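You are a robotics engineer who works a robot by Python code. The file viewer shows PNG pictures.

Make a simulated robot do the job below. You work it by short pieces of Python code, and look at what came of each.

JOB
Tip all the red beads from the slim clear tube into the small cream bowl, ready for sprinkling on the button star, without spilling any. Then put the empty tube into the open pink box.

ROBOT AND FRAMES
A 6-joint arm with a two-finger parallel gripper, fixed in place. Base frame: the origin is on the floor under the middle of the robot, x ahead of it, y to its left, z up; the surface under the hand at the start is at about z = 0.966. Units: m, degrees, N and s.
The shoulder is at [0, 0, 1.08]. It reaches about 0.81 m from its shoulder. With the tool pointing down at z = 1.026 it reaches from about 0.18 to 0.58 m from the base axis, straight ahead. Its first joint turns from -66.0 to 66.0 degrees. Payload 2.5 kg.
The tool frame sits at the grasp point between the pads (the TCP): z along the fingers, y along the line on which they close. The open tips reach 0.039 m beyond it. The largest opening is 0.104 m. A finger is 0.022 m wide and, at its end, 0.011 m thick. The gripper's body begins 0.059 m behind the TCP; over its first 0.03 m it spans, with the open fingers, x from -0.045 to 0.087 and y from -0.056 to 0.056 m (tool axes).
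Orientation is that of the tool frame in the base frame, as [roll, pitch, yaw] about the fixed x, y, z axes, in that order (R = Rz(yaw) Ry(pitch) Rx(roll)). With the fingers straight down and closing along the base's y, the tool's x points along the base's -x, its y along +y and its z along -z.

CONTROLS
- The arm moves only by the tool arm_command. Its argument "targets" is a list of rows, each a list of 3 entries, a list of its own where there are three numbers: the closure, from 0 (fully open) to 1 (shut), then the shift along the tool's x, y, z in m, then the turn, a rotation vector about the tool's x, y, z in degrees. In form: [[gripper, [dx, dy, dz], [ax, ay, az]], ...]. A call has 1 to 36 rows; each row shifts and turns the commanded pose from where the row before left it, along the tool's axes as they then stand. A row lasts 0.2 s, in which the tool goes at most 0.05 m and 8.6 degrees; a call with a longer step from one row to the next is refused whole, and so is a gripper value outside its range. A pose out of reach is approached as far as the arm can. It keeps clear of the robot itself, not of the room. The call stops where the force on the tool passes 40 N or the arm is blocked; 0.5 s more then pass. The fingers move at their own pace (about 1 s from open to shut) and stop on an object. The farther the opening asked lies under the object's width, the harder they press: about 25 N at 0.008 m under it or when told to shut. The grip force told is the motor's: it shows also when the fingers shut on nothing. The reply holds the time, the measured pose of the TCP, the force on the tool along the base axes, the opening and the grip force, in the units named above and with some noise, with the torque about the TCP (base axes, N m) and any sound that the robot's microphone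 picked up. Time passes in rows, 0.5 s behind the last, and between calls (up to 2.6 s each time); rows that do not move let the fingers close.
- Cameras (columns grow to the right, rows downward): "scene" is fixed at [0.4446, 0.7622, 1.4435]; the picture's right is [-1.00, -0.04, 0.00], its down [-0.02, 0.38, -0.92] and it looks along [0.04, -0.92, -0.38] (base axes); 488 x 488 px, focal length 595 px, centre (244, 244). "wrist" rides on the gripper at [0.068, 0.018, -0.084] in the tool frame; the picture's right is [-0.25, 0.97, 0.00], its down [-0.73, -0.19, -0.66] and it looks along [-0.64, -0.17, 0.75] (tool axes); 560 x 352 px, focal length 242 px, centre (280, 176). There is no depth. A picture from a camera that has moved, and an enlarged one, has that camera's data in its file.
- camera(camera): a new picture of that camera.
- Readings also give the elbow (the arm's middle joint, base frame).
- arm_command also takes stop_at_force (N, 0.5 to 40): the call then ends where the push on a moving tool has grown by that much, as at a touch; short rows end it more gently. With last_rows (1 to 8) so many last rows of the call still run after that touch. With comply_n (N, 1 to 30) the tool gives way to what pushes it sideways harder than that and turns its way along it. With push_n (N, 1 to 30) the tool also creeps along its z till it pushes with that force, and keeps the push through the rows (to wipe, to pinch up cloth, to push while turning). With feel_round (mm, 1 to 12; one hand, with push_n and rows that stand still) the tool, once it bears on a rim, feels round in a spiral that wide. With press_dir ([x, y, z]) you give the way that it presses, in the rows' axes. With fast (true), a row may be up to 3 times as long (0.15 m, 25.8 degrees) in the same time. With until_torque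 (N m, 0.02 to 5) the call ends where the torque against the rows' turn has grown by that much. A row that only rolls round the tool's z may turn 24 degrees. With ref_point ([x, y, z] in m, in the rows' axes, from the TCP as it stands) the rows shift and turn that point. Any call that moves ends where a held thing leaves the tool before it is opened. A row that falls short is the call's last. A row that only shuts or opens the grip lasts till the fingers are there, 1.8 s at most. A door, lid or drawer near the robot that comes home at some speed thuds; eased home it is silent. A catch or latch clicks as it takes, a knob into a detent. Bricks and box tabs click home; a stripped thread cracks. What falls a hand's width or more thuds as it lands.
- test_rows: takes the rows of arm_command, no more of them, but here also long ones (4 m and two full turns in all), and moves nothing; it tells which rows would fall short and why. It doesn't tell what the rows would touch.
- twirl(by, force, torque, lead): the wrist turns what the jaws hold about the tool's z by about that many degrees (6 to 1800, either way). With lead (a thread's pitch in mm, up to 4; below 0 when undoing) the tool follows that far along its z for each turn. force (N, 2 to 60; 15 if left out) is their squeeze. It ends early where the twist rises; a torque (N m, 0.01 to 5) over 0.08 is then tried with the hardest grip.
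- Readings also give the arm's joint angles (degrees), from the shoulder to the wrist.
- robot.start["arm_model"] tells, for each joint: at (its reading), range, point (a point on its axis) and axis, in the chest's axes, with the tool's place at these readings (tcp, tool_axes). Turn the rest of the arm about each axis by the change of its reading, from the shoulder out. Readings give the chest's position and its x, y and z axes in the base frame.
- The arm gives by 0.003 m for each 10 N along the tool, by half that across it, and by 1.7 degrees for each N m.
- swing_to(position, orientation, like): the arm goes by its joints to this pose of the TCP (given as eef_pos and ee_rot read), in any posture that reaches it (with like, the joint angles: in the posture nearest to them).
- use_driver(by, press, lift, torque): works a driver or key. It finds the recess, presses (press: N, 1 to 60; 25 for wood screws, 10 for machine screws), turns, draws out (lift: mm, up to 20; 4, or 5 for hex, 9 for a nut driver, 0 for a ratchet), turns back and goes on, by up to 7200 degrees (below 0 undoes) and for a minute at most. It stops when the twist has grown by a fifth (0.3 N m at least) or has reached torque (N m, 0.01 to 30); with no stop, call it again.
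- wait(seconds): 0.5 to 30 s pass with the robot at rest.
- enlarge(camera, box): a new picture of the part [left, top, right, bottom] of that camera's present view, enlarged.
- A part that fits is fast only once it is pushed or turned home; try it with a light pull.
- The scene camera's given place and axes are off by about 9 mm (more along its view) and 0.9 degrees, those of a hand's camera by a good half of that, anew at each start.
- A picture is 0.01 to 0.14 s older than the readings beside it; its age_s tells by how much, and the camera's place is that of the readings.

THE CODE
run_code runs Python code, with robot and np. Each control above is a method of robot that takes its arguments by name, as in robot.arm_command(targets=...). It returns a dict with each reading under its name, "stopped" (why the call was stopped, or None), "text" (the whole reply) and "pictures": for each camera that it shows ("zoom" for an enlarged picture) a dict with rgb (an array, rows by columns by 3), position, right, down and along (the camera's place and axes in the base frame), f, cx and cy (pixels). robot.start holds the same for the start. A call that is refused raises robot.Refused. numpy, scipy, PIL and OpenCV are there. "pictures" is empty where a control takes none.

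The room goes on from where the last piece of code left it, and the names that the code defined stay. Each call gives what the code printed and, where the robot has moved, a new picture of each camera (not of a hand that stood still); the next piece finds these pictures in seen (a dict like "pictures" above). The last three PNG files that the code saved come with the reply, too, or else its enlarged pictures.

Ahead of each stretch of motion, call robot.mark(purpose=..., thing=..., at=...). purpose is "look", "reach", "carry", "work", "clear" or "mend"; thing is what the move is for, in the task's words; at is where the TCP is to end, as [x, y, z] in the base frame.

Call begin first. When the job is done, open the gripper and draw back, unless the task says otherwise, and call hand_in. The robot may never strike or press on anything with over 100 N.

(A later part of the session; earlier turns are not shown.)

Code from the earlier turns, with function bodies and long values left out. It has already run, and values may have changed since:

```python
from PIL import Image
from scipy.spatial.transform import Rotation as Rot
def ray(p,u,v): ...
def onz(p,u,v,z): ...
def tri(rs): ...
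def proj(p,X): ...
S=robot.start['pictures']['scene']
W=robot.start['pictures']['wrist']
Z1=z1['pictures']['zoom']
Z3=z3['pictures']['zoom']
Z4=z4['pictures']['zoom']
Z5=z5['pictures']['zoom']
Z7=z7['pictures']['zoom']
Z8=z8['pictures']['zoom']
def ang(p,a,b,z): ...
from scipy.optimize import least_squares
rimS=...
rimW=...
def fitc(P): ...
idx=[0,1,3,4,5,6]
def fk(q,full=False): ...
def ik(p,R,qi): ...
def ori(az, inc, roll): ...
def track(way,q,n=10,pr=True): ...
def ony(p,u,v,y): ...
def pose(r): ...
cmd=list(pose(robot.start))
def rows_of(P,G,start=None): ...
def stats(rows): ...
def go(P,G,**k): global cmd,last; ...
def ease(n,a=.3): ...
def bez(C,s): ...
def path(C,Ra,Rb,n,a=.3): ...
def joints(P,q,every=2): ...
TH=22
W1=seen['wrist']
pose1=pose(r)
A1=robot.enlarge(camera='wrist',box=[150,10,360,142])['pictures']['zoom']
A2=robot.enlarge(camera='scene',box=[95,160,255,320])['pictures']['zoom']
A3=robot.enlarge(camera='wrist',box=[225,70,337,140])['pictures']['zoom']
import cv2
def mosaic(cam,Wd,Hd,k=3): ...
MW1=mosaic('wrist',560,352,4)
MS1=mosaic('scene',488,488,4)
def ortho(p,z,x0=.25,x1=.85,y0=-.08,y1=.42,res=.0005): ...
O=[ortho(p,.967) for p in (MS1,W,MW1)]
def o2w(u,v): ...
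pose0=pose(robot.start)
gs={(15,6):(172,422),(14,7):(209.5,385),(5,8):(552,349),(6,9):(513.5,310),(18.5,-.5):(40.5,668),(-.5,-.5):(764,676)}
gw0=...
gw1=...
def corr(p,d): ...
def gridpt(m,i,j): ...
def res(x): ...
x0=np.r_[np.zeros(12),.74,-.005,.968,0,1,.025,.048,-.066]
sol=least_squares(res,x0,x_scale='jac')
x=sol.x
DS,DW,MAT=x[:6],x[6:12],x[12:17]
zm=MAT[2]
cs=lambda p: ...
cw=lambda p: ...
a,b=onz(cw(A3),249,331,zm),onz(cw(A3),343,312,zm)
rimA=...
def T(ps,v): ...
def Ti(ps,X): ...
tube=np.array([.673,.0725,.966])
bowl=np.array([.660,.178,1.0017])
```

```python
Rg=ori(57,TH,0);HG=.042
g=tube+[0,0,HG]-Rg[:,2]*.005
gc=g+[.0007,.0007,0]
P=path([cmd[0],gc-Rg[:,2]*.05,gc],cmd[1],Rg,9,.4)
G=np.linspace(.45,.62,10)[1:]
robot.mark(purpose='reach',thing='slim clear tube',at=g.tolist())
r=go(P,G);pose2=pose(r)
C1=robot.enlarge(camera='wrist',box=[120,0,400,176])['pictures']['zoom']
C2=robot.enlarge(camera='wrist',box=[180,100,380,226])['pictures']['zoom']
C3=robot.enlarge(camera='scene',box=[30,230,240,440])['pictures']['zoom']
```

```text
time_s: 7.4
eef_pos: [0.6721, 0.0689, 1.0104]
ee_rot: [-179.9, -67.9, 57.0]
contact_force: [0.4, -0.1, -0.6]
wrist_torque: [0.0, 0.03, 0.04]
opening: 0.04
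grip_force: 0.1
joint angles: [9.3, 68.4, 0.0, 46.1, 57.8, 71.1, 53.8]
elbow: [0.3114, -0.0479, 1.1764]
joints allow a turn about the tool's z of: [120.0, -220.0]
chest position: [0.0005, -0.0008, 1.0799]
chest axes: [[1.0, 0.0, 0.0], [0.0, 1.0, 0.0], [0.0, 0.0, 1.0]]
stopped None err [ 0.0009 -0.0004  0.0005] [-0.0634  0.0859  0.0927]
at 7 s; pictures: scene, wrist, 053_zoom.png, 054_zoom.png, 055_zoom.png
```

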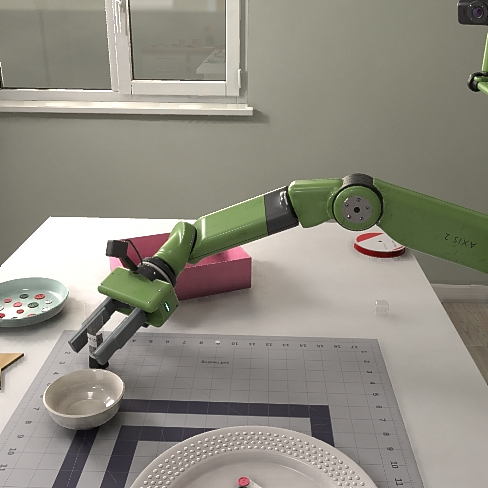

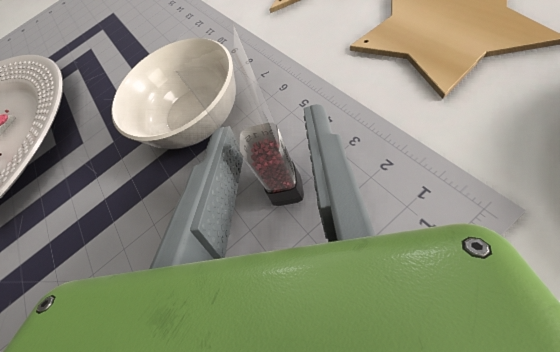

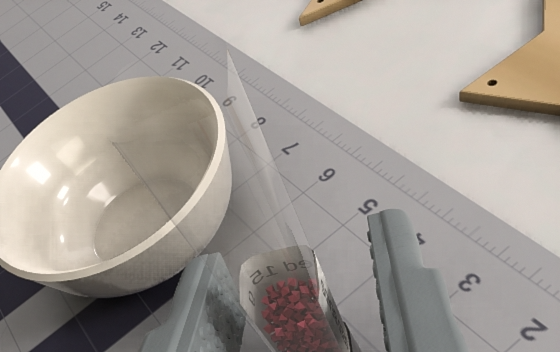

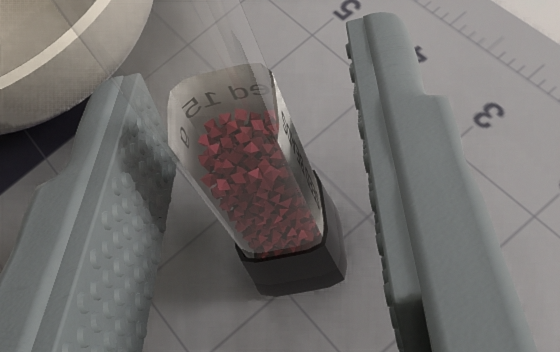

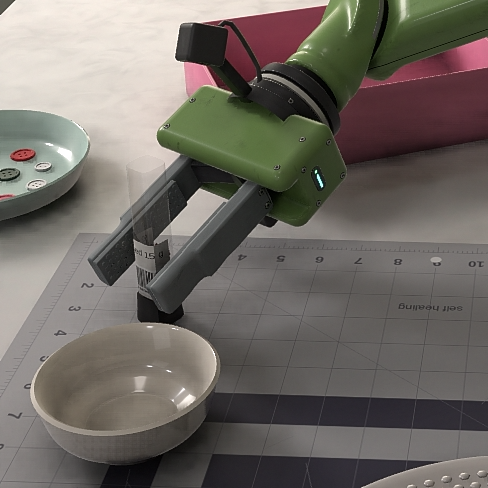

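```python
W2=seen['wrist'];S2=seen['scene']
a,b=onz(cw(C2),263,296,zm),onz(cw(C2),347,281,zm);print('foot front edge',a,b,(a+b)/2,Ti(pose2,(a+b)/2),np.degrees(np.arctan2(*(b-a)[1::-1])))
for n,uw,us in [('right tip top inner',(349,18),(97,264)),('left tip top inner',(140,74),(149,287))]:
    X,e=tri([ray(cw(C2),*uw),ray(cs(C3),*us)]);print(n,Ti(pose2,X),e)
print(Ti(pose2,tube+[0,0,HG]))
for uv in [(229,50),(112,143)]: print(onz(cw(C1),*uv,1.070),Ti(pose2,onz(cw(C1),*uv,1.070)))
rimC=[(112,108),(122,78),(150,51),(190,39),(220,43),(234,62),(226,96),(200,121),(160,138),(130,138)]
print(fitc([onz(cw(W2),*q,1.0017) for q in rimC]))
```

```text
foot front edge [0.6591 0.0698 0.9661] [0.6754 0.0592 0.9661] [0.6672 0.0645 0.9661] [-0.0435 -0.0017  0.0108] -33.03661248209645
right tip top inner [0.0092 0.0199 0.0274] [np.float64(0.0003184827364750779), np.float64(0.00031848273647523077)]
left tip top inner [ 0.0085 -0.0227  0.0265] [np.float64(0.0006795702087145973), np.float64(0.0006795702087146699)]
[-0.0009 -0.0012  0.0042]
[0.682 0.072 1.07 ] [ 0.0582  0.0066 -0.015 ]
[0.6615 0.0708 1.07  ] [ 0.0537 -0.01   -0.0262]
(array([0.6595, 0.181 , 0.0495]), np.float64(0.0016823349397086188))
at 7 s; pictures: none, as the robot has not moved
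```

```python
robot.mark(purpose='reach',thing='slim clear tube',at=g.tolist())
pc=(cmd[0]-cmd[1][:,1]*.0006,cmd[1])
r=go([pc]*4,[.72,.80,.87,.87]);pose3=pose(r)
C2=robot.enlarge(camera='wrist',box=[180,100,380,226])['pictures']['zoom']
C3=robot.enlarge(camera='scene',box=[40,280,150,390])['pictures']['zoom']
```

```text
time_s: 9.0
eef_pos: [0.672, 0.0694, 1.0113]
ee_rot: [179.8, -68.0, 56.8]
contact_force: [0.1, 0.5, -0.3]
mean force: [-0.08, 0.08, -0.09]
wrist_torque: [0.0, -0.02, -0.02]
opening: 0.0176
grip_force: 9.5
joint angles: [9.3, 68.0, 0.0, 47.0, 58.5, 70.5, 53.5]
elbow: [0.31, -0.052, 1.1761]
joints allow a turn about the tool's z of: [120.0, -220.0]
chest position: [0.0005, -0.0008, 1.0799]
chest axes: [[1.0, 0.0, 0.0], [0.0, 1.0, 0.0], [0.0, 0.0, 1.0]]
stopped None err [ 0.0013 -0.0002  0.0014] [-0.0409 -0.0628 -0.3854]
at 9 s; pictures: scene, wrist, 058_zoom.png, 059_zoom.png
```

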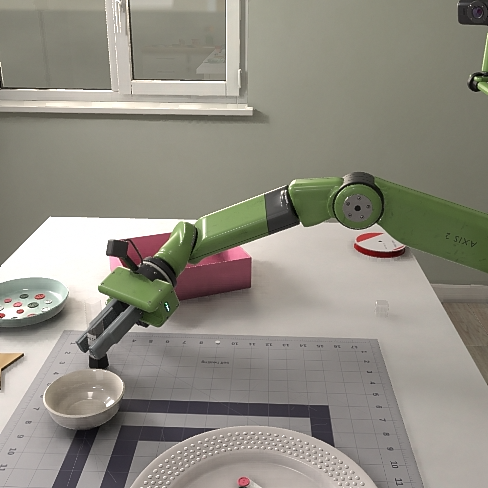

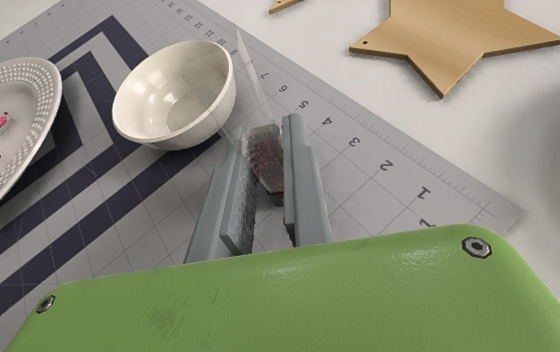

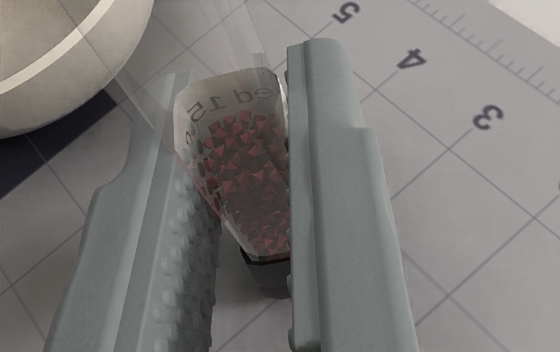

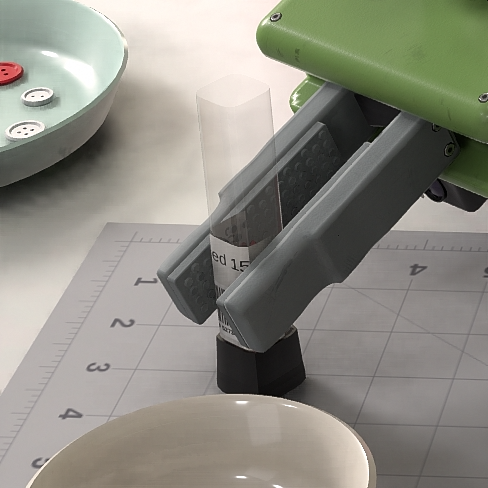

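```python
top=onz(cs(C3),233,92,1.070);print(top,Ti(pose3,top))
print(onz(cs(C3),261,381,.966))
mouth=Ti(pose3,top);tax=pose3[1].T@np.array([0,0,1.]);print(mouth,tax)
def boxpts(lo,hi,n=6):
    g_=np.stack(np.meshgrid(*[np.linspace(a,b,n) for a,b in zip(lo,hi)]),-1).reshape(-1,3);return g_
tn=np.cross(tax,[0,1,0]);tn/=np.linalg.norm(tn);ty=np.cross(tn,tax)
def tubepts(s0,s1,h,n):
    return np.array([mouth-tax*s+ty*a+tn*b for s in np.linspace(s0,s1,n) for a in(-h,0,h) for b in(-h,0,h)])
def parts(op=.018):
    h=op/2;dz=(op-.018)*.19
    return dict(tube=np.vstack([tubepts(0,.088,.009,45),tubepts(.088,.104,.0112,5)]),
  fing=np.vstack([boxpts((-.011,s*h,-.005+dz),(.011,s*(h+.012),.024+dz)) for s in(1,-1)]+[boxpts((-.012,s*h,-.06),(.012,s*(h+.017),-.005+dz),8) for s in(1,-1)]),
  body=np.vstack([boxpts((-.026,-.057,-.059),(.026,.057,-.112),10),boxpts((-.048,-.022,-.063),(-.026,.022,-.103))]),
  cam=boxpts((.052,-.003,-.07),(.10,.043,-.12)),
  wrist=boxpts((-.04,-.04,-.112),(.04,.04,-.25)))
PARTS=parts()
def dbowl(X):
    r_=np.linalg.norm(X[:,:2]-bowl[:2],axis=1)
    prof=np.array([(0,.973),(.022,.973),(.034,.978),(.042,.988),(.0465,1.0002)])
    pp=np.vstack([np.linspace(a,b,12) for a,b in zip(prof[:-1],prof[1:])])
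    return np.min(np.hypot(r_[:,None]-pp[:,0],X[:,2:3]-pp[:,1]))-.0015
def check(P,q,every=1):
    for i,(p,R) in enumerate(P):
        q,e=ik(p,R,q)
        if i%every and i!=len(P)-1: continue
        t=R@tax;s=''
        for k,v in PARTS.items():
            X=p+v@R.T;s+=f' {k} {1000*(X[:,2].min()-.966):.0f}/{1000*dbowl(X):.0f}'
        print(i,'tilt %.0f dir %.0f'%(np.degrees(np.arccos(np.clip(t[2],-1,1))),np.degrees(np.arctan2(t[1],t[0]))),'m',(1000*(p+R@mouth-bowl)).round(0),q[idx].round(0),'!!' if e>1e-3 else '',s)
    return q
from scipy.interpolate import PchipInterpolator as PC
m0=cmd[0]+cmd[1]@mouth
# key: roll, az, inc, mouth offset from bowl-rim centre
K=np.array([[0,57,22,*(m0-bowl)],
 [1,56.5,22,*(m0-bowl+[0,0,.018])],
 [25,46,25,.012,-.072,.090],
 [55,34,27,.010,-.030,.058],
 [78,30,27,.009,-.013,.031],
 [95,30,26,.009,-.011,.019],
 [112,30,23,.009,-.008,.009],
 [135,30,17,.007,-.004,.001],
 [160,30,11,.004,-.001,.000]])
kf=PC(np.arange(len(K)),K)
def pp_(s):
    k=kf(s);R=ori(k[1],k[2],-k[0]);return (bowl+k[3:]-R@mouth,R)
qn=np.array(r['joint angles'])
check([pp_(s) for s in np.arange(0,8.01,.33333)],qn)
```

```text
[0.6727 0.0728 1.07  ] [ 0.0556 -0.0012 -0.019 ]
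[0.6737 0.071  0.966 ]
[ 0.0556 -0.0012 -0.019 ] [ 0.9272  0.0013 -0.3746]
0 tilt 0 dir -33 m [  11. -105.   67.] [ 9. 68. 47. 58. 71. 53.]   tube -1/45 fing 25/29 body 23/97 cam 118/129 wrist 49/152
1 tilt 0 dir 147 m [  11. -105.   75.] [ 9. 67. 47. 58. 71. 54.]   tube 6/44 fing 32/32 body 31/100 cam 126/134 wrist 56/155
2 tilt 0 dir 147 m [  11. -105.   81.] [ 9. 67. 47. 58. 71. 54.]   tube 12/43 fing 39/34 body 37/102 cam 132/138 wrist 62/157
3 tilt 1 dir 147 m [  11. -105.   85.] [ 9. 66. 47. 58. 71. 54.]   tube 16/43 fing 42/35 body 41/104 cam 136/141 wrist 66/158
4 tilt 5 dir 139 m [ 12. -99.  87.] [ 9. 65. 49. 59. 67. 51.]   tube 18/42 fing 44/34 body 43/99 cam 139/138 wrist 67/154
5 tilt 14 dir 136 m [ 12. -86.  89.] [ 7. 63. 52. 62. 61. 45.]   tube 21/41 fing 44/31 body 46/89 cam 142/131 wrist 69/144
6 tilt 23 dir 134 m [ 12. -72.  90.] [ 5. 61. 54. 65. 54. 39.]   tube 25/41 fing 45/30 body 51/79 cam 144/124 wrist 72/135
7 tilt 32 dir 132 m [ 12. -57.  84.] [ 3. 59. 57. 69. 46. 32.]   tube 24/39 fing 41/25 body 48/66 cam 138/112 wrist 70/122
8 tilt 41 dir 131 m [ 11. -42.  71.] [ 1. 59. 60. 74. 39. 22.]   tube 19/30 fing 33/15 body 38/49 cam 126/95 wrist 63/105
9 tilt 50 dir 131 m [ 10. -30.  58.] [-1. 59. 61. 79. 34. 13.]   tube 16/22 fing 26/9 body 29/35 cam 114/80 wrist 59/91
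10 tilt 57 dir 132 m [ 10. -22.  48.] [-2. 59. 61. 82. 31.  5.]   tube 15/16 fing 22/7 body 25/27 cam 104/69 wrist 57/80
11 tilt 64 dir 133 m [  9. -16.  38.] [-3. 59. 61. 84. 28. -3.]   tube 15/10 fing 19/4 body 22/22 cam 95/59 wrist 56/72
12 tilt 70 dir 135 m [  9. -13.  31.] [-3. 60. 60. 84. 27. -9.]   tube 17/7 fing 18/6 body 21/20 cam 88/52 wrist 57/66
13 tilt 75 dir 137 m [  9. -12.  26.] [ -3.  60.  59.  83.  27. -14.]   tube 21/5 fing 19/8 body 23/20 cam 83/47 wrist 61/64
14 tilt 80 dir 140 m [  9. -12.  22.] [ -4.  61.  58.  83.  27. -19.]   tube 25/5 fing 21/10 body 25/21 cam 79/44 wrist 64/63
15 tilt 85 dir 142 m [  9. -11.  19.] [ -4.  61.  58.  84.  27. -25.]   tube 30/4 fing 22/12 body 25/21 cam 72/37 wrist 62/62
16 tilt 89 dir 144 m [  9. -10.  15.] [ -4.  61.  57.  85.  27. -31.]   tube 35/3 fing 23/12 body 24/20 cam 64/30 wrist 59/60
17 tilt 94 dir 147 m [ 9. -9. 12.] [ -4.  62.  57.  88.  27. -40.]   tube 36/3 fing 24/13 body 23/20 cam 56/23 wrist 56/59
18 tilt 100 dir 149 m [ 9. -8.  9.] [ -4.  62.  58.  92.  27. -50.]   tube 33/3 fing 26/13 body 23/19 cam 48/16 wrist 53/56
19 tilt 106 dir 152 m [ 9. -7.  6.] [ -5.  61.  59.  98.  28. -63.]   tube 30/3 fing 30/14 body 24/18 cam 38/10 wrist 51/54
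20 tilt 114 dir 156 m [ 8. -5.  3.] [ -5.  61.  60. 106.  29. -78.]   tube 27/5 fing 35/14 body 26/17 cam 29/5 wrist 48/52
21 tilt 121 dir 160 m [ 7. -4.  1.] [ -6.  60.  63. 112.  31. -94.]   tube 26/8 fing 41/15 body 31/18 cam 20/3 wrist 48/51
22 tilt 128 dir 165 m [ 6. -3.  0.] [  -7.   60.   65.  118.   33. -108.]   tube 26/12 fing 48/19 body 37/20 cam 14/2 wrist 50/51
23 tilt 135 dir 171 m [ 5. -2.  0.] [  -7.   59.   67.  123.   35. -122.]   tube 27/16 fing 55/23 body 44/22 cam 8/2 wrist 52/50
24 tilt 142 dir 179 m [ 4. -1.  0.] [  -8.   58.   69.  128.   38. -137.]   tube 28/19 fing 62/29 body 52/26 cam 4/2 wrist 55/50
at 9 s; pictures: none, as the robot has not moved
```

```python
from PIL import ImageDraw
D1=robot.enlarge(camera='scene',box=[70,225,200,355])['pictures']['zoom']
Wc=cw(seen['wrist'])
cpos=Ti(pose3,Wc['position']);cB=pose3[1].T@np.c_[Wc['right'],Wc['down'],Wc['along']];print(cpos,cB)
def drawbox(dr,p,ps,lo,hi,col,B=np.eye(3),o=np.zeros(3),k=2):
    c=boxpts(lo,hi,2)
    for i in range(8):
        for j in range(i):
            if (np.abs(c[i]-c[j])>1e-9).sum()==1:
                dr.line([tuple(k*proj(p,T(ps,o+B@c[i]))),tuple(k*proj(p,T(ps,o+B@c[j])))],fill=col)
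im=Image.fromarray(D1['rgb']).resize((976,976));dr=ImageDraw.Draw(im)
drawbox(dr,cs(D1),pose3,(-.0125,-.0125,-.022),(.0125,.0125,.003),'yellow',cB,cpos)
drawbox(dr,cs(D1),pose3,(-.024,-.056,-.059),(.024,.056,-.112),'red')
im.save('d.png')
```

```text
[ 0.068   0.0222 -0.0923] [[-0.2566 -0.7265 -0.6375]
 [ 0.9665 -0.1923 -0.17  ]
 [ 0.0009 -0.6598  0.7515]]
at 9 s; pictures: d.png
```

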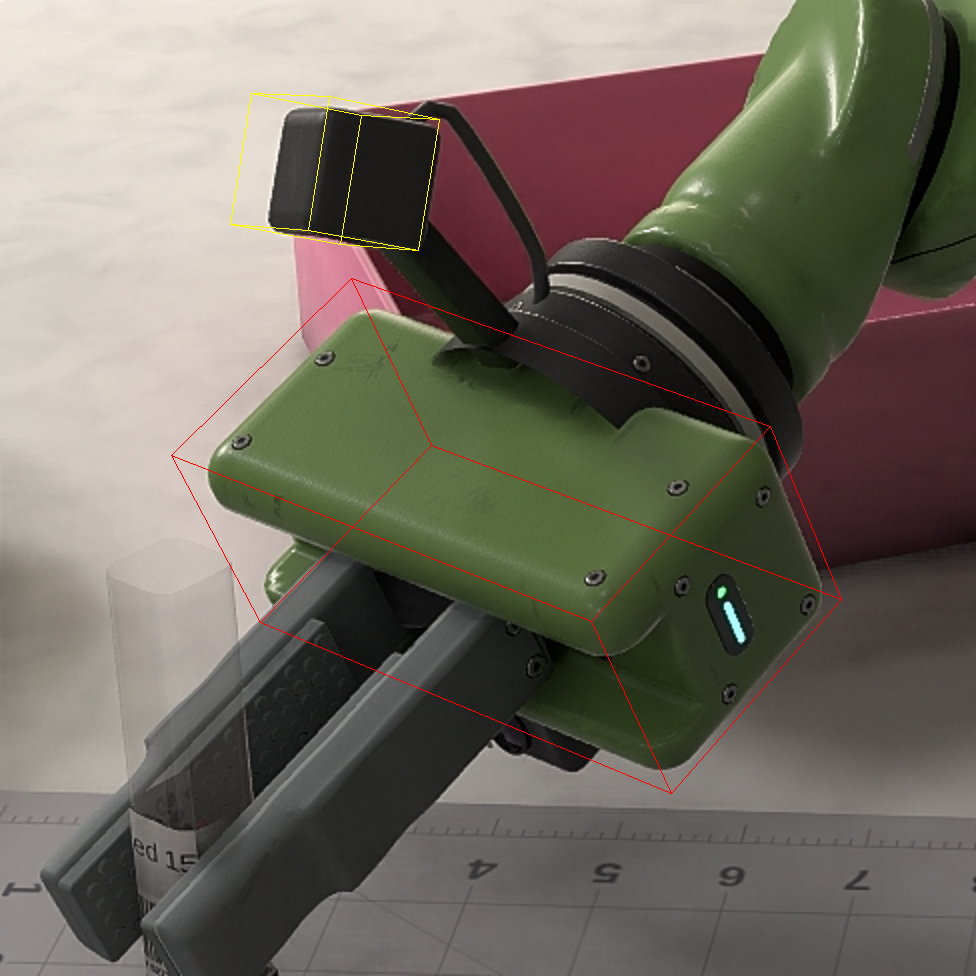

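```python
CAMP=cpos+boxpts((-.015,-.014,-.023),(.013,.014,.005))@cB.T
PARTS['cam']=CAMP
K=np.array([[0,57,22,*(m0-bowl)],
 [1,56.5,22,*(m0-bowl+[0,0,.020])],
 [25,46,24,.012,-.074,.094],
 [55,34,26,.012,-.032,.064],
 [80,30,26,.011,-.014,.034],
 [97,30,25,.012,-.010,.021],
 [114,30,23,.012,-.008,.012],
 [136,30,18,.010,-.005,.005],
 [160,30,12,.005,-.002,.002]])
kf=PC(np.arange(len(K)),K)
check([pp_(s) for s in np.arange(0,8.01,.33333)],qn)
P=[pp_(4*s) for s in ease(20,.25)]
print(stats(rows_of(P,.87)))
```

```text
0 tilt 0 dir -33 m [  11. -105.   67.] [ 9. 68. 47. 58. 71. 53.]   tube -1/45 fing 25/29 body 23/97 cam 128/152 wrist 49/152
1 tilt 0 dir 147 m [  11. -105.   75.] [ 9. 67. 47. 58. 71. 54.]   tube 7/43 fing 33/32 body 31/100 cam 136/158 wrist 57/155
2 tilt 0 dir 147 m [  11. -105.   82.] [ 9. 67. 47. 58. 71. 54.]   tube 14/42 fing 40/34 body 38/103 cam 144/163 wrist 64/157
3 tilt 1 dir 147 m [  11. -105.   87.] [ 9. 66. 47. 58. 71. 55.]   tube 18/43 fing 44/36 body 43/104 cam 149/167 wrist 68/159
4 tilt 5 dir 141 m [  12. -100.   90.] [ 9. 65. 49. 59. 68. 51.]   tube 21/42 fing 47/35 body 45/100 cam 155/166 wrist 70/155
5 tilt 14 dir 138 m [ 12. -87.  93.] [ 7. 63. 52. 62. 61. 45.]   tube 25/42 fing 48/34 body 49/91 cam 163/161 wrist 71/146
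6 tilt 23 dir 136 m [ 12. -74.  94.] [ 5. 61. 54. 66. 54. 38.]   tube 29/43 fing 49/33 body 54/81 cam 166/154 wrist 73/137
7 tilt 32 dir 134 m [ 12. -60.  88.] [ 3. 59. 57. 70. 47. 31.]   tube 29/43 fing 46/29 body 51/69 cam 162/143 wrist 72/124
8 tilt 41 dir 132 m [ 12. -44.  76.] [ 1. 59. 60. 75. 40. 21.]   tube 25/35 fing 38/21 body 42/52 cam 151/125 wrist 67/108
9 tilt 50 dir 132 m [ 12. -32.  64.] [-1. 59. 61. 79. 34. 12.]   tube 22/28 fing 32/15 body 34/38 cam 140/110 wrist 63/94
10 tilt 58 dir 133 m [ 12. -24.  53.] [-2. 59. 61. 82. 31.  3.]   tube 22/22 fing 28/13 body 29/29 cam 129/97 wrist 61/83
11 tilt 65 dir 134 m [ 11. -18.  42.] [-3. 60. 60. 85. 29. -5.]   tube 22/16 fing 24/8 body 26/23 cam 118/84 wrist 60/73
12 tilt 72 dir 136 m [ 11. -14.  34.] [ -3.  60.  59.  85.  28. -12.]   tube 24/12 fing 23/8 body 25/21 cam 109/74 wrist 61/67
13 tilt 77 dir 138 m [ 11. -12.  29.] [ -3.  61.  58.  84.  28. -17.]   tube 27/10 fing 24/10 body 27/21 cam 102/66 wrist 64/64
14 tilt 82 dir 141 m [ 12. -11.  25.] [ -4.  61.  57.  84.  27. -22.]   tube 31/8 fing 25/12 body 28/20 cam 95/60 wrist 66/61
15 tilt 87 dir 143 m [ 12. -10.  21.] [ -4.  62.  56.  84.  27. -27.]   tube 36/7 fing 26/13 body 27/21 cam 89/54 wrist 63/60
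16 tilt 92 dir 145 m [12. -9. 18.] [ -4.  62.  56.  85.  27. -33.]   tube 41/6 fing 27/15 body 26/21 cam 83/48 wrist 61/59
17 tilt 96 dir 147 m [12. -9. 15.] [ -4.  62.  56.  87.  27. -40.]   tube 38/6 fing 28/16 body 26/21 cam 78/42 wrist 59/58
18 tilt 102 dir 150 m [12. -8. 12.] [ -5.  62.  56.  89.  27. -48.]   tube 36/6 fing 31/17 body 28/21 cam 72/36 wrist 57/57
19 tilt 108 dir 153 m [12. -7.  9.] [ -5.  62.  57.  94.  27. -59.]   tube 33/6 fing 35/18 body 29/21 cam 65/30 wrist 56/56
20 tilt 114 dir 157 m [11. -6.  7.] [ -5.  61.  58. 101.  28. -74.]   tube 31/8 fing 39/19 body 32/22 cam 57/23 wrist 55/54
21 tilt 121 dir 161 m [10. -5.  5.] [ -6.  60.  60. 108.  29. -89.]   tube 30/10 fing 45/21 body 36/22 cam 48/17 wrist 55/53
22 tilt 128 dir 166 m [ 9. -4.  4.] [  -7.   60.   63.  114.   31. -103.]   tube 29/13 fing 51/23 body 42/24 cam 39/14 wrist 55/52
23 tilt 134 dir 172 m [ 7. -3.  3.] [  -7.   59.   66.  120.   33. -119.]   tube 29/16 fing 57/26 body 48/26 cam 30/12 wrist 57/52
24 tilt 141 dir 180 m [ 5. -2.  2.] [  -8.   58.   69.  126.   36. -134.]   tube 30/20 fing 63/31 body 55/28 cam 22/13 wrist 58/52
(20, np.float64(0.008861464425211067), np.float64(6.957567796725313))
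at 9 s; pictures: none, as the robot has not moved
```

```python
robot.mark(purpose='carry',thing='slim clear tube',at=P[-1][0].tolist())
r=go(P,.87);ps=pose(r)
print('mouth',T(ps,mouth)-bowl)
E1=robot.enlarge(camera='scene',box=[10,310,150,450])['pictures']['zoom']
E2=robot.enlarge(camera='wrist',box=[60,0,380,201])['pictures']['zoom']
print(proj(cs(E1),T(ps,mouth)),proj(cw(E2),T(ps,mouth)),proj(cw(E2),bowl))
```

```text
time_s: 13.3
eef_pos: [0.7093, 0.1223, 1.0194]
ee_rot: [116.0, -8.9, 115.5]
contact_force: [-0.6, 0.3, -0.7]
wrist_torque: [0.0, 0.03, -0.03]
opening: 0.0176
grip_force: 9.7
joint angles: [-2.9, 60.0, 0.0, 59.9, 86.2, 28.0, -13.4]
elbow: [0.2988, 0.016, 1.2196]
joints allow a turn about the tool's z of: [180.0, -160.0]
chest position: [0.0005, -0.0008, 1.0799]
chest axes: [[1.0, 0.0, 0.0], [0.0, 1.0, 0.0], [0.0, 0.0, 1.0]]
stopped None err [-0.0008 -0.0007 -0.0004] [ 0.0765 -0.3436 -0.134 ]
mouth [ 0.0102 -0.0147  0.0335]
[232.8216 178.7852] [270.7709  88.8869] [81.3597 48.2677]
at 14 s; pictures: scene, wrist, 063_zoom.png, 064_zoom.png
```

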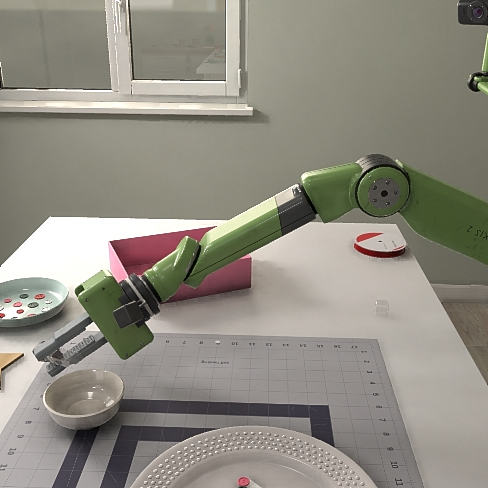

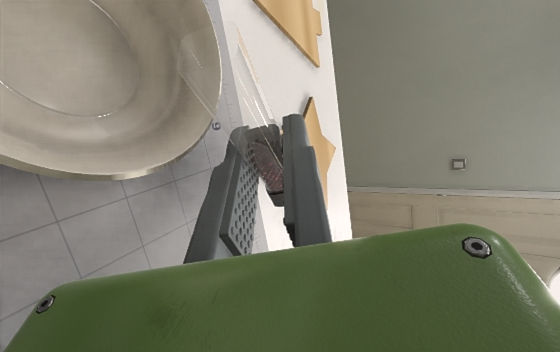

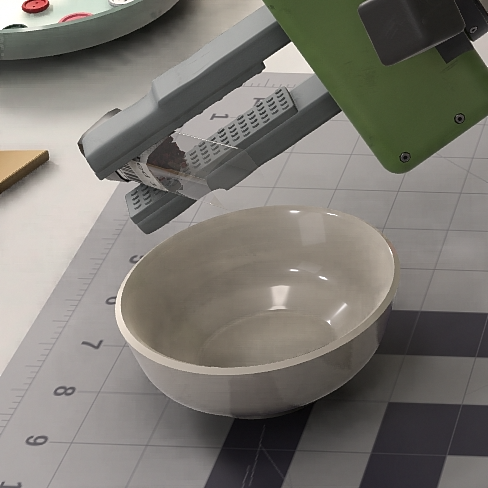

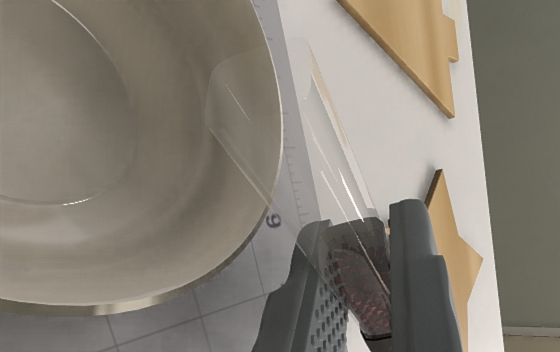

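```python
Wn=seen['wrist']
fc=fitc([onz(cw(Wn),*q,1.0017) for q in [(204,0),(217,35),(222,80),(213,122),(185,155),(140,174),(100,178),(50,174),(0,163)]]);print(fc)
assert np.linalg.norm(fc[0][:2]-bowl[:2])<.005
ss=np.linspace(0,8,801);tl=np.array([np.degrees(np.arccos(np.clip((pp_(s)[1]@tax)[2],-1,1))) for s in ss])
s_of=lambda t:np.interp(t,tl[200:],ss[200:])
t0=tl[400]
d=np.r_[1,2,2.5,2.5,2.5,2.2,2,1.7,1.5,1.2,[1.0]*13,.7,.4]
tt=t0+np.cumsum(d);print(tt)
P=[pp_(s_of(t)) for t in tt];print(stats(rows_of(P,.87)))
robot.mark(purpose='work',thing='red beads from the slim clear tube into the small cream bowl',at=pp_(8)[0].tolist())
r=go(P,.87);ps=pose(r);tcur=tt[-1]
print('mouth',T(ps,mouth)-bowl)
E1=robot.enlarge(camera='scene',box=[10,310,150,450])['pictures']['zoom']
E2=robot.enlarge(camera='wrist',box=[40,0,360,201])['pictures']['zoom']
```

```text
(array([0.6591, 0.1793, 0.0478]), np.float64(0.00027254238999374506))
[ 72.9358  74.9358  77.4358  79.9358  82.4358  84.6358  86.6358  88.3358
  89.8358  91.0358  92.0358  93.0358  94.0358  95.0358  96.0358  97.0358
  98.0358  99.0358 100.0358 101.0358 102.0358 103.0358 104.0358 104.7358
 105.1358]
(25, np.float64(0.0018814414317726395), np.float64(2.8813311660296788))
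time_s: 18.7
eef_pos: [0.7211, 0.1417, 1.0315]
ee_rot: [114.7, 25.8, 131.3]
contact_force: [0.4, -0.1, 0.5]
wrist_torque: [-0.01, 0.02, 0.0]
opening: 0.0176
grip_force: 9.6
joint angles: [-4.7, 61.7, 0.0, 56.3, 91.7, 27.2, -54.4]
elbow: [0.3026, 0.0252, 1.208]
joints allow a turn about the tool's z of: [230.0, -110.0]
chest position: [0.0005, -0.0008, 1.0799]
chest axes: [[1.0, 0.0, 0.0], [0.0, 1.0, 0.0], [0.0, 0.0, 1.0]]
stopped None err [ 0.0008 -0.0008  0.0014] [ 0.1517 -0.1099 -0.0513]
mouth [ 0.0127 -0.0082  0.0117]
at 19 s; pictures: scene, wrist, 067_zoom.png, 068_zoom.png
```

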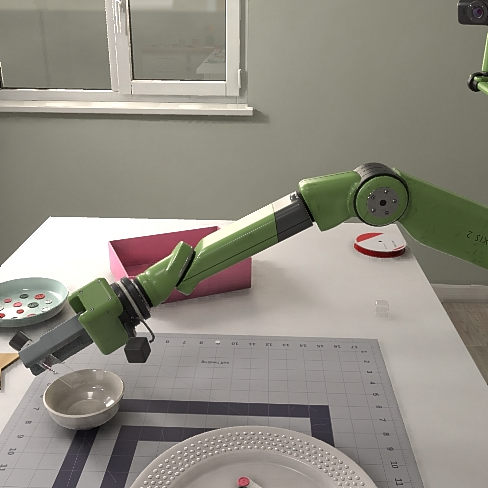

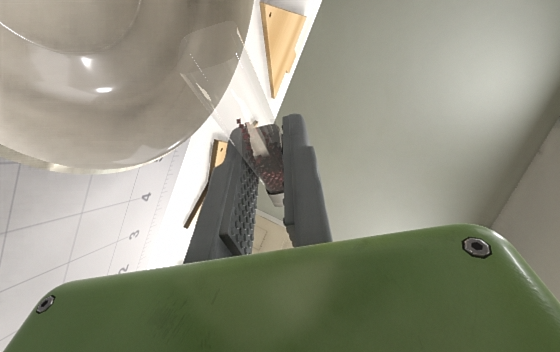

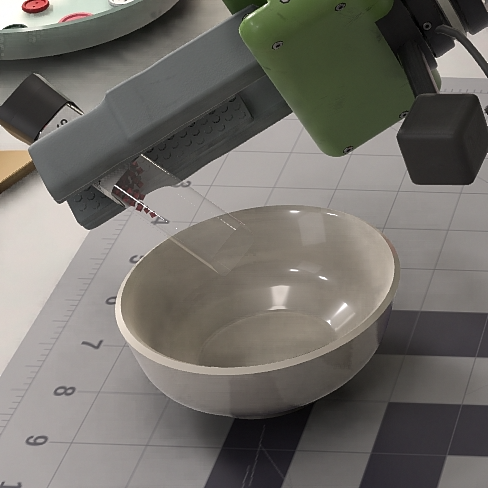

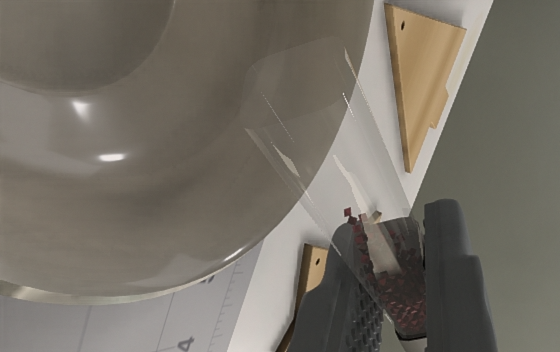

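```python
tt=tcur+np.cumsum(np.r_[.4,[.7]*22,.4]);print(tt[-1])
P=[pp_(s_of(t)) for t in tt];print(stats(rows_of(P,.87)))
r=go(P,.87);ps=pose(r);tcur=tt[-1]
print('mouth',T(ps,mouth)-bowl)
E1=robot.enlarge(camera='scene',box=[10,310,150,450])['pictures']['zoom']
E2=robot.enlarge(camera='wrist',box=[40,0,360,201])['pictures']['zoom']
```

```text
121.33580404170868
(24, np.float64(0.0008377652371108033), np.float64(0.8208121506431834))
time_s: 24.2
eef_pos: [0.7144, 0.1547, 1.0404]
ee_rot: [115.2, 43.5, 137.6]
contact_force: [0.3, 0.4, 0.4]
wrist_torque: [0.03, -0.04, -0.03]
opening: 0.0176
grip_force: 9.3
joint angles: [-6.0, 60.2, 0.0, 60.8, 108.2, 29.0, -89.3]
elbow: [0.2961, 0.0291, 1.2212]
joints allow a turn about the tool's z of: [260.0, -80.0]
chest position: [0.0005, -0.0008, 1.0799]
chest axes: [[1.0, 0.0, 0.0], [0.0, 1.0, 0.0], [0.0, 0.0, 1.0]]
stopped None err [-0.001  -0.0011  0.0006] [-0.1672 -0.0579 -0.2915]
mouth [ 0.0091 -0.0059  0.0055]
at 24 s; pictures: scene, wrist, 071_zoom.png, 072_zoom.png
```

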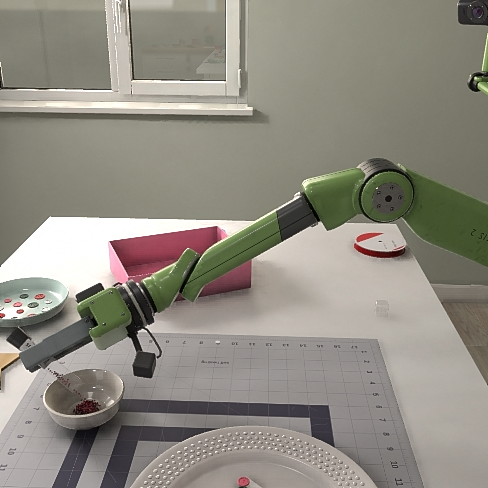

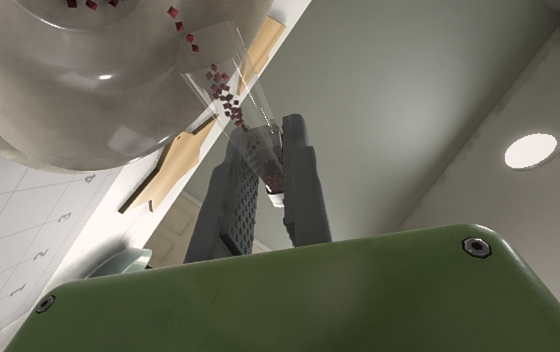

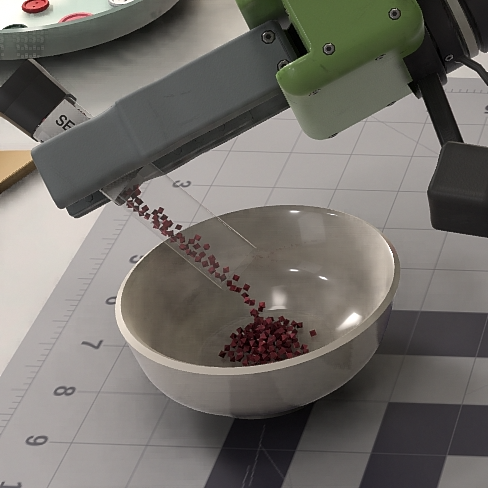

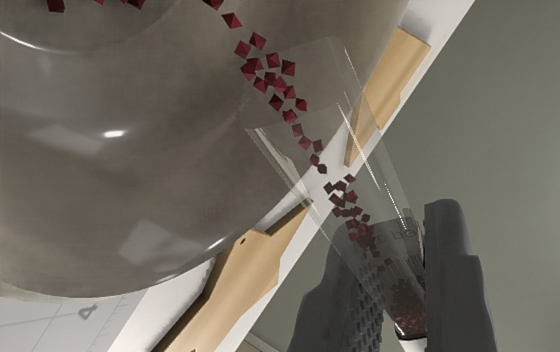

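```python
d=np.r_[.4,[.7]*6,1,1.2,[1.5]*8,1,.5];d*=(tl[-1]-tcur)/d.sum()
tt=tcur+np.cumsum(d)
P=[pp_(s_of(t)) for t in tt];P+=[P[-1]]*3;print(stats(rows_of(P,.87)))
r=go(P,.87);ps=pose(r);tcur=tt[-1]
print('mouth',T(ps,mouth)-bowl)
E1=robot.enlarge(camera='scene',box=[10,300,170,460])['pictures']['zoom']
E2=robot.enlarge(camera='wrist',box=[40,0,360,201])['pictures']['zoom']
E3=robot.enlarge(camera='wrist',box=[190,115,350,215])['pictures']['zoom']
```

```text
(22, np.float64(0.0023723952636083836), np.float64(1.9715275001383326))
time_s: 29.8
eef_pos: [0.7005, 0.1752, 1.0521]
ee_rot: [122.4, 67.0, 150.1]
contact_force: [0.0, -0.5, -0.6]
mean force: [-0.3, 0.1, -0.13]
wrist_torque: [0.04, -0.05, 0.02]
opening: 0.0176
grip_force: 9.8
joint angles: [-8.0, 57.9, 0.0, 68.1, 125.7, 35.9, -133.6]
elbow: [0.2913, 0.0408, 1.2327]
joints allow a turn about the tool's z of: [300.0, -40.0]
chest position: [0.0005, -0.0008, 1.0799]
chest axes: [[1.0, 0.0, 0.0], [0.0, 1.0, 0.0], [0.0, 0.0, 1.0]]
stopped None err [ 0.001  -0.0001  0.0008] [-0.2819 -0.064  -0.1333]
mouth [ 0.006  -0.0022  0.0028]
at 30 s; pictures: scene, wrist, 075_zoom.png, 076_zoom.png, 077_zoom.png
```

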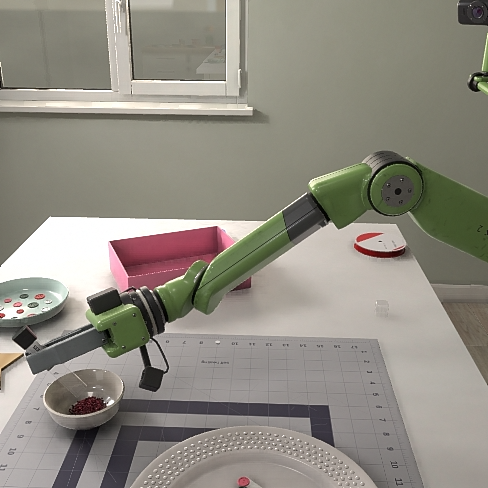

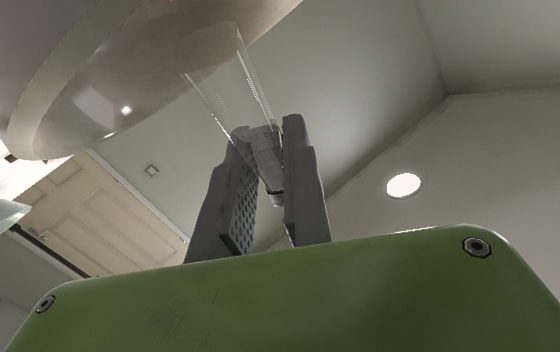

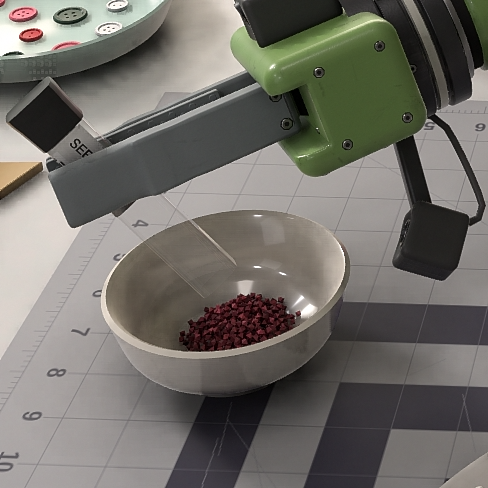

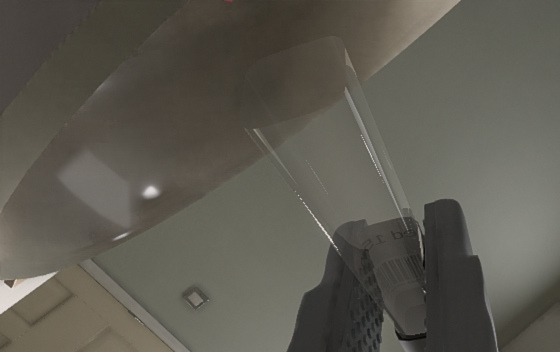

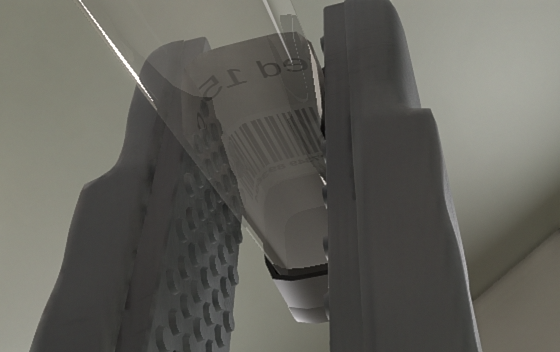

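```python
BX=np.array([(0.6647,-0.095),(0.4673,-0.188),(0.5385,-0.339),(0.735,-0.245)]);ZR=1.0245
for z in (.964,.967,.970): print(z,onz(cs(Z4),353,209,z),onz(cw(Z5),263,226,z))
def dbox(X):
    best=9
    for a,b in zip(BX,np.roll(BX,-1,0)):
        u=(b-a);t=np.clip((X[:,:2]-a)@u/(u@u),0,1);dh=np.linalg.norm(X[:,:2]-a-t[:,None]*u,axis=1)
        best=min(best,np.hypot(dh,np.maximum(0,X[:,2]-ZR)).min())
    return best
def check2(P,q,every=2):
    for i,(p,R) in enumerate(P):
        q,e=ik(p,R,q)
        if i%every and i!=len(P)-1: continue
        s=''
        for k,v in PARTS.items():
            X=p+v@R.T;s+=f' {k} {1000*(X[:,2].min()-.966):.0f}/{1000*dbowl(X):.0f}/{1000*dbox(X):.0f}'
        print(i,p.round(3),q[idx].round(0),'!!' if e>1e-3 else '',s)
    return q
Rb=ori(-12,84,-180);pb=np.array([.560,-.212,.993])
Rh=ori(-12,76,-180);ph=np.array([.560,-.209,1.04])
P=path([cmd[0],cmd[0]+[0,0,.09],[.60,.02,1.12],ph+[0,.01,.10],ph],cmd[1],Rh,22,.3)
print(stats(rows_of(P,.87)))
q=check2(P,np.array(r['joint angles']))
P2=path([ph,pb],Rh,Rb,6,.4);check2(P2,q)
print(robot.test_rows(targets=rows_of(P+P2,.87))['text'])
```

```text
0.964 [ 0.5386 -0.3418  0.964 ] [ 0.7352 -0.2514  0.964 ]
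0.967 [ 0.538  -0.3348  0.967 ] [ 0.7311 -0.2484  0.967 ]
0.97 [ 0.5374 -0.3279  0.97  ] [ 0.7271 -0.2454  0.97  ]
(22, np.float64(0.03517089907575186), np.float64(4.0201819233451115))
0 [0.7   0.175 1.054] [  -8.   57.   68.  125.   35. -133.]   tube 32/22/259 fing 65/33/221 body 58/31/174 cam 25/14/248 wrist 62/54/186
2 [0.698 0.172 1.071] [  -8.   54.   68.  120.   29. -122.]   tube 51/36/255 fing 81/48/223 body 78/51/180 cam 50/30/248 wrist 86/74/195
4 [0.688 0.155 1.093] [ -8.  49.  69. 100.  21. -98.]   tube 76/45/241 fing 101/67/217 body 107/85/182 cam 86/68/245 wrist 121/113/200
6 [0.668 0.116 1.11 ] [ -5.  44.  71.  65.  21. -63.]   tube 98/68/212 fing 116/86/197 body 134/126/167 cam 120/115/234 wrist 154/161/194
8 [0.644 0.063 1.119] [ -0.  39.  73.  39.  28. -43.]   tube 112/111/171 fing 124/109/158 body 152/164/147 cam 145/166/214 wrist 179/206/182
10 [ 0.619 -0.001  1.121] [  6.  36.  73.  24.  38. -35.]   tube 121/165/125 fing 125/148/111 body 165/200/127 cam 161/216/185 wrist 197/250/168
12 [ 0.596 -0.067  1.117] [ 12.  36.  70.  12.  49. -34.]   tube 123/219/89 fing 121/202/74 body 171/241/115 cam 170/266/156 wrist 208/294/158
14 [ 0.578 -0.128  1.106] [ 17.  39.  64.   2.  60. -35.]   tube 120/272/66 fing 111/258/53 body 170/281/113 cam 172/311/131 wrist 211/332/153
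16 [ 0.566 -0.177  1.087] [ 21.  43.  57.  -8.  69. -35.]   tube 105/314/49 fing 92/303/40 body 160/308/103 cam 165/341/110 wrist 205/354/146
18 [ 0.561 -0.202  1.061] [ 22.  49.  51. -15.  75. -34.]   tube 77/337/32 fing 68/325/35 body 142/316/84 cam 148/349/90 wrist 189/356/131
20 [ 0.56  -0.209  1.043] [ 21.  52.  48. -19.  78. -32.]   tube 56/342/21 fing 51/329/36 body 127/312/69 cam 134/345/76 wrist 175/349/117
21 [ 0.56  -0.209  1.04 ] [ 21.  52.  48. -20.  78. -32.]   tube 53/342/20 fing 48/329/35 body 125/311/66 cam 132/345/74 wrist 173/347/114
0 [ 0.56  -0.209  1.036] [ 21.  53.  47. -20.  79. -32.]   tube 49/342/18 fing 45/329/33 body 122/310/63 cam 129/344/71 wrist 170/346/112
2 [ 0.56  -0.21   1.016] [ 21.  57.  42. -23.  84. -34.]   tube 27/343/17 fing 25/328/31 body 104/306/46 cam 115/340/57 wrist 154/339/95
4 [ 0.56  -0.212  0.997] [ 21.  62.  36. -26.  90. -36.]   tube 5/344/19 fing 5/328/31 body 86/302/28 cam 100/337/42 wrist 137/333/79
5 [ 0.56  -0.212  0.993] [ 21.  62.  35. -26.  91. -36.]   tube 1/345/19 fing 2/328/31 body 83/302/25 cam 98/336/39 wrist 134/332/76
every row is in reach
at 30 s; pictures: scene, wrist
```

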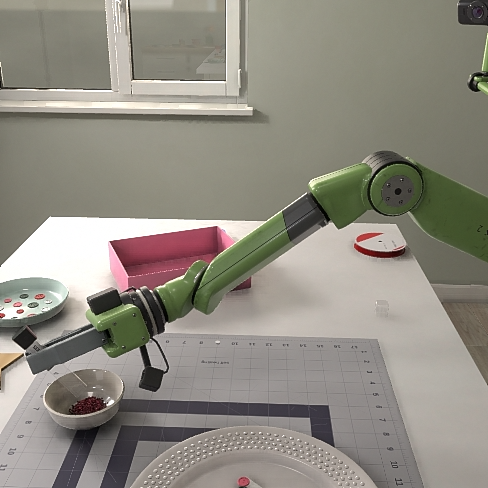

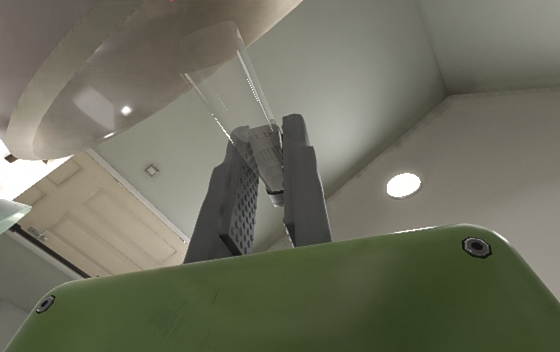

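```python
ph=np.array([.563,-.211,1.035]);Rh=ori(-12,78,-180)
P=path([cmd[0],cmd[0]+[0,0,.09],[.60,.02,1.12],ph+[0,.01,.10],ph],cmd[1],Rh,22,.3)
robot.mark(purpose='carry',thing='empty tube into the open pink box',at=[.563,-.212,.993])
r=go(P,.87);ps=pose(r)
E1=robot.enlarge(camera='scene',box=[100,160,270,330])['pictures']['zoom']
E2=robot.enlarge(camera='scene',box=[0,310,178,488])['pictures']['zoom']
```

```text
time_s: 34.6
eef_pos: [0.5635, -0.2113, 1.0355]
ee_rot: [180.0, 11.9, 167.5]
contact_force: [-0.6, 0.4, -0.5]
wrist_torque: [0.02, 0.01, -0.02]
opening: 0.0176
grip_force: 9.3
joint angles: [21.2, 55.3, 0.0, 41.6, -22.6, 84.6, -33.7]
elbow: [0.2696, -0.1034, 1.2434]
joints allow a turn about the tool's z of: [200.0, -130.0]
chest position: [0.0005, -0.0008, 1.0799]
chest axes: [[1.0, 0.0, 0.0], [0.0, 1.0, 0.0], [0.0, 0.0, 1.0]]
stopped None err [ 0.0005 -0.0003  0.0005] [ 0.0212  0.0977 -0.5   ]
at 35 s; pictures: scene, wrist, 082_zoom.png, 083_zoom.png
```

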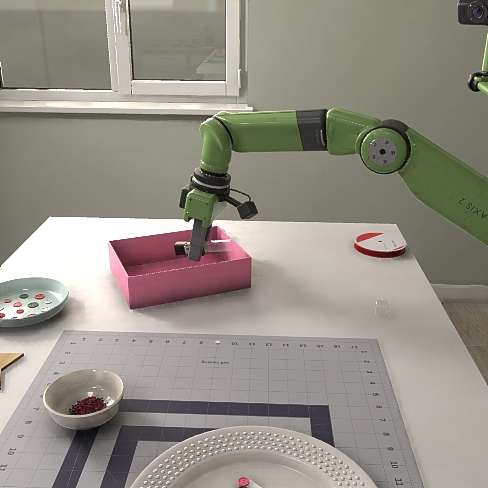

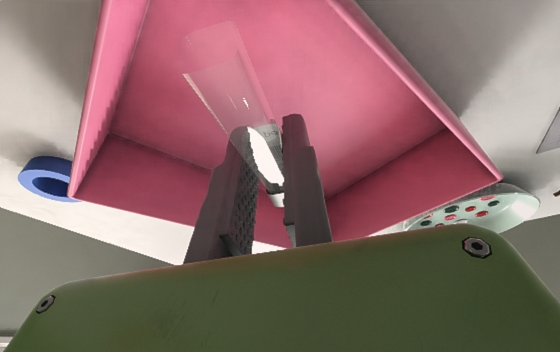

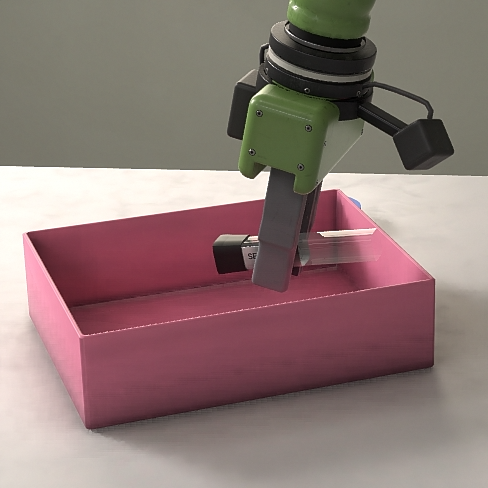

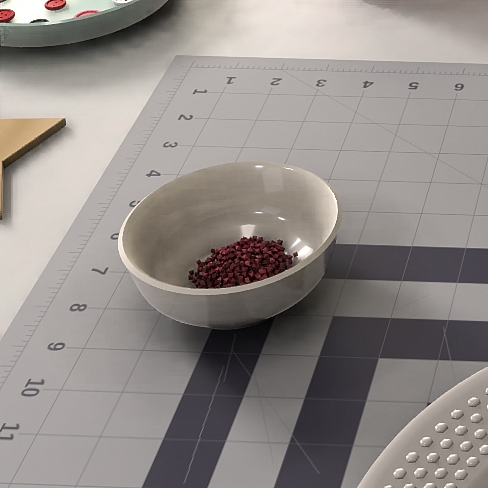

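```python
Wn=seen['wrist']
print('floor corner C',tri([ray(cw(Wn),109,132),ray(cs(Z4),353,209)]))
print('rim C',tri([ray(cw(Wn),70,197),ray(cs(Z4),352,131)]),'rim A',tri([ray(cw(Wn),501,179),ray(cs(Z4),95,279)]))
for z in (.964,.966,.968,.970): print(z,onz(cw(Wn),109,132,z),onz(cw(Wn),447,127,z))
print(onz(cw(Wn),106,0,ZR),onz(cw(Wn),346,0,ZR))
Rb=ori(-12,84,-180);pb=np.array([.563,-.212,.993])
q=check2(path([ph,pb],Rh,Rb,6,.4),np.array(r['joint angles']))
E3=robot.enlarge(camera='wrist',box=[50,100,210,200])['pictures']['zoom']
E4=robot.enlarge(camera='wrist',box=[370,90,530,190])['pictures']['zoom']
```

```text
floor corner C (array([ 0.5385, -0.3317,  0.9689]), [np.float64(0.0008710434555445836), np.float64(0.0008710434555446109)])
rim C (array([ 0.5379, -0.3331,  1.0263]), [np.float64(0.00017399829398532425), np.float64(0.00017399829398554578)]) rim A (array([ 0.6649, -0.0952,  1.0242]), [np.float64(4.5784723974014514e-05), np.float64(4.578472397402672e-05)])
0.964 [ 0.5413 -0.3379  0.964 ] [ 0.6715 -0.101   0.964 ]
0.966 [ 0.5405 -0.3356  0.966 ] [ 0.6689 -0.102   0.966 ]
0.968 [ 0.5397 -0.3333  0.968 ] [ 0.6664 -0.1029  0.968 ]
0.97 [ 0.5389 -0.331   0.97  ] [ 0.6638 -0.1039  0.97  ]
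[ 0.4852 -0.2226  1.0245] [ 0.5183 -0.1604  1.0245]
0 [ 0.563 -0.211  1.032] [ 21.  56.  42. -23.  85. -34.]   tube 43/343/20 fing 40/329/35 body 118/310/60 cam 128/343/69 wrist 168/345/109
2 [ 0.563 -0.212  1.014] [ 21.  59.  38. -24.  88. -35.]   tube 24/344/20 fing 23/328/33 body 102/305/44 cam 114/339/56 wrist 152/338/94
4 [ 0.563 -0.212  0.996] [ 21.  63.  33. -27.  92. -37.]   tube 4/344/20 fing 5/328/33 body 86/302/27 cam 100/336/42 wrist 137/332/78
5 [ 0.563 -0.212  0.993] [ 21.  64.  32. -27.  93. -37.]   tube 1/344/20 fing 2/328/32 body 83/301/25 cam 98/335/39 wrist 134/331/76
at 35 s; pictures: 085_zoom.png, 086_zoom.png
```

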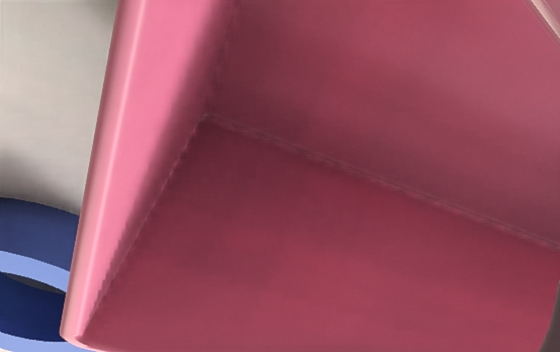

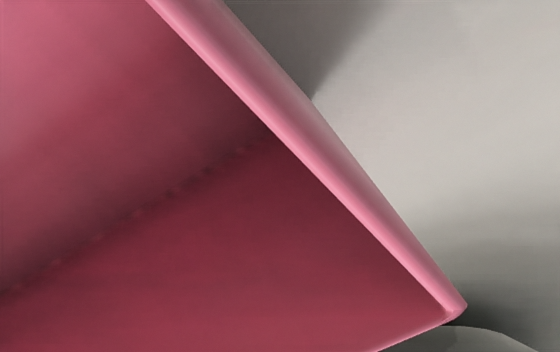

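```python
Rb=ori(-12,85,-180);pb=np.array([.563,-.212,.996])
P=path([cmd[0],pb],cmd[1],Rb,9,.3)
robot.mark(purpose='carry',thing='empty tube into the open pink box',at=pb.tolist())
r=go(P,.87,stop_at_force=3);ps=pose(r)
E3=robot.enlarge(camera='wrist',box=[120,10,440,211])['pictures']['zoom']
```

```text
time_s: 36.8
eef_pos: [0.5621, -0.2121, 0.998]
ee_rot: [-180.0, 5.2, 167.8]
contact_force: [0.3, 0.8, 0.3]
wrist_torque: [0.01, -0.02, 0.02]
opening: 0.0176
grip_force: 9.6
joint angles: [21.0, 65.2, 0.0, 28.4, -28.9, 97.5, -38.6]
elbow: [0.2909, -0.1109, 1.1963]
joints allow a turn about the tool's z of: [210.0, -130.0]
chest position: [0.0005, -0.0008, 1.0799]
chest axes: [[1.0, 0.0, 0.0], [0.0, 1.0, 0.0], [0.0, 0.0, 1.0]]
stopped None err [-0.0009 -0.0001  0.002 ] [-0.0419 -0.1956 -0.2   ]
at 37 s; pictures: scene, wrist, 088_zoom.png
```

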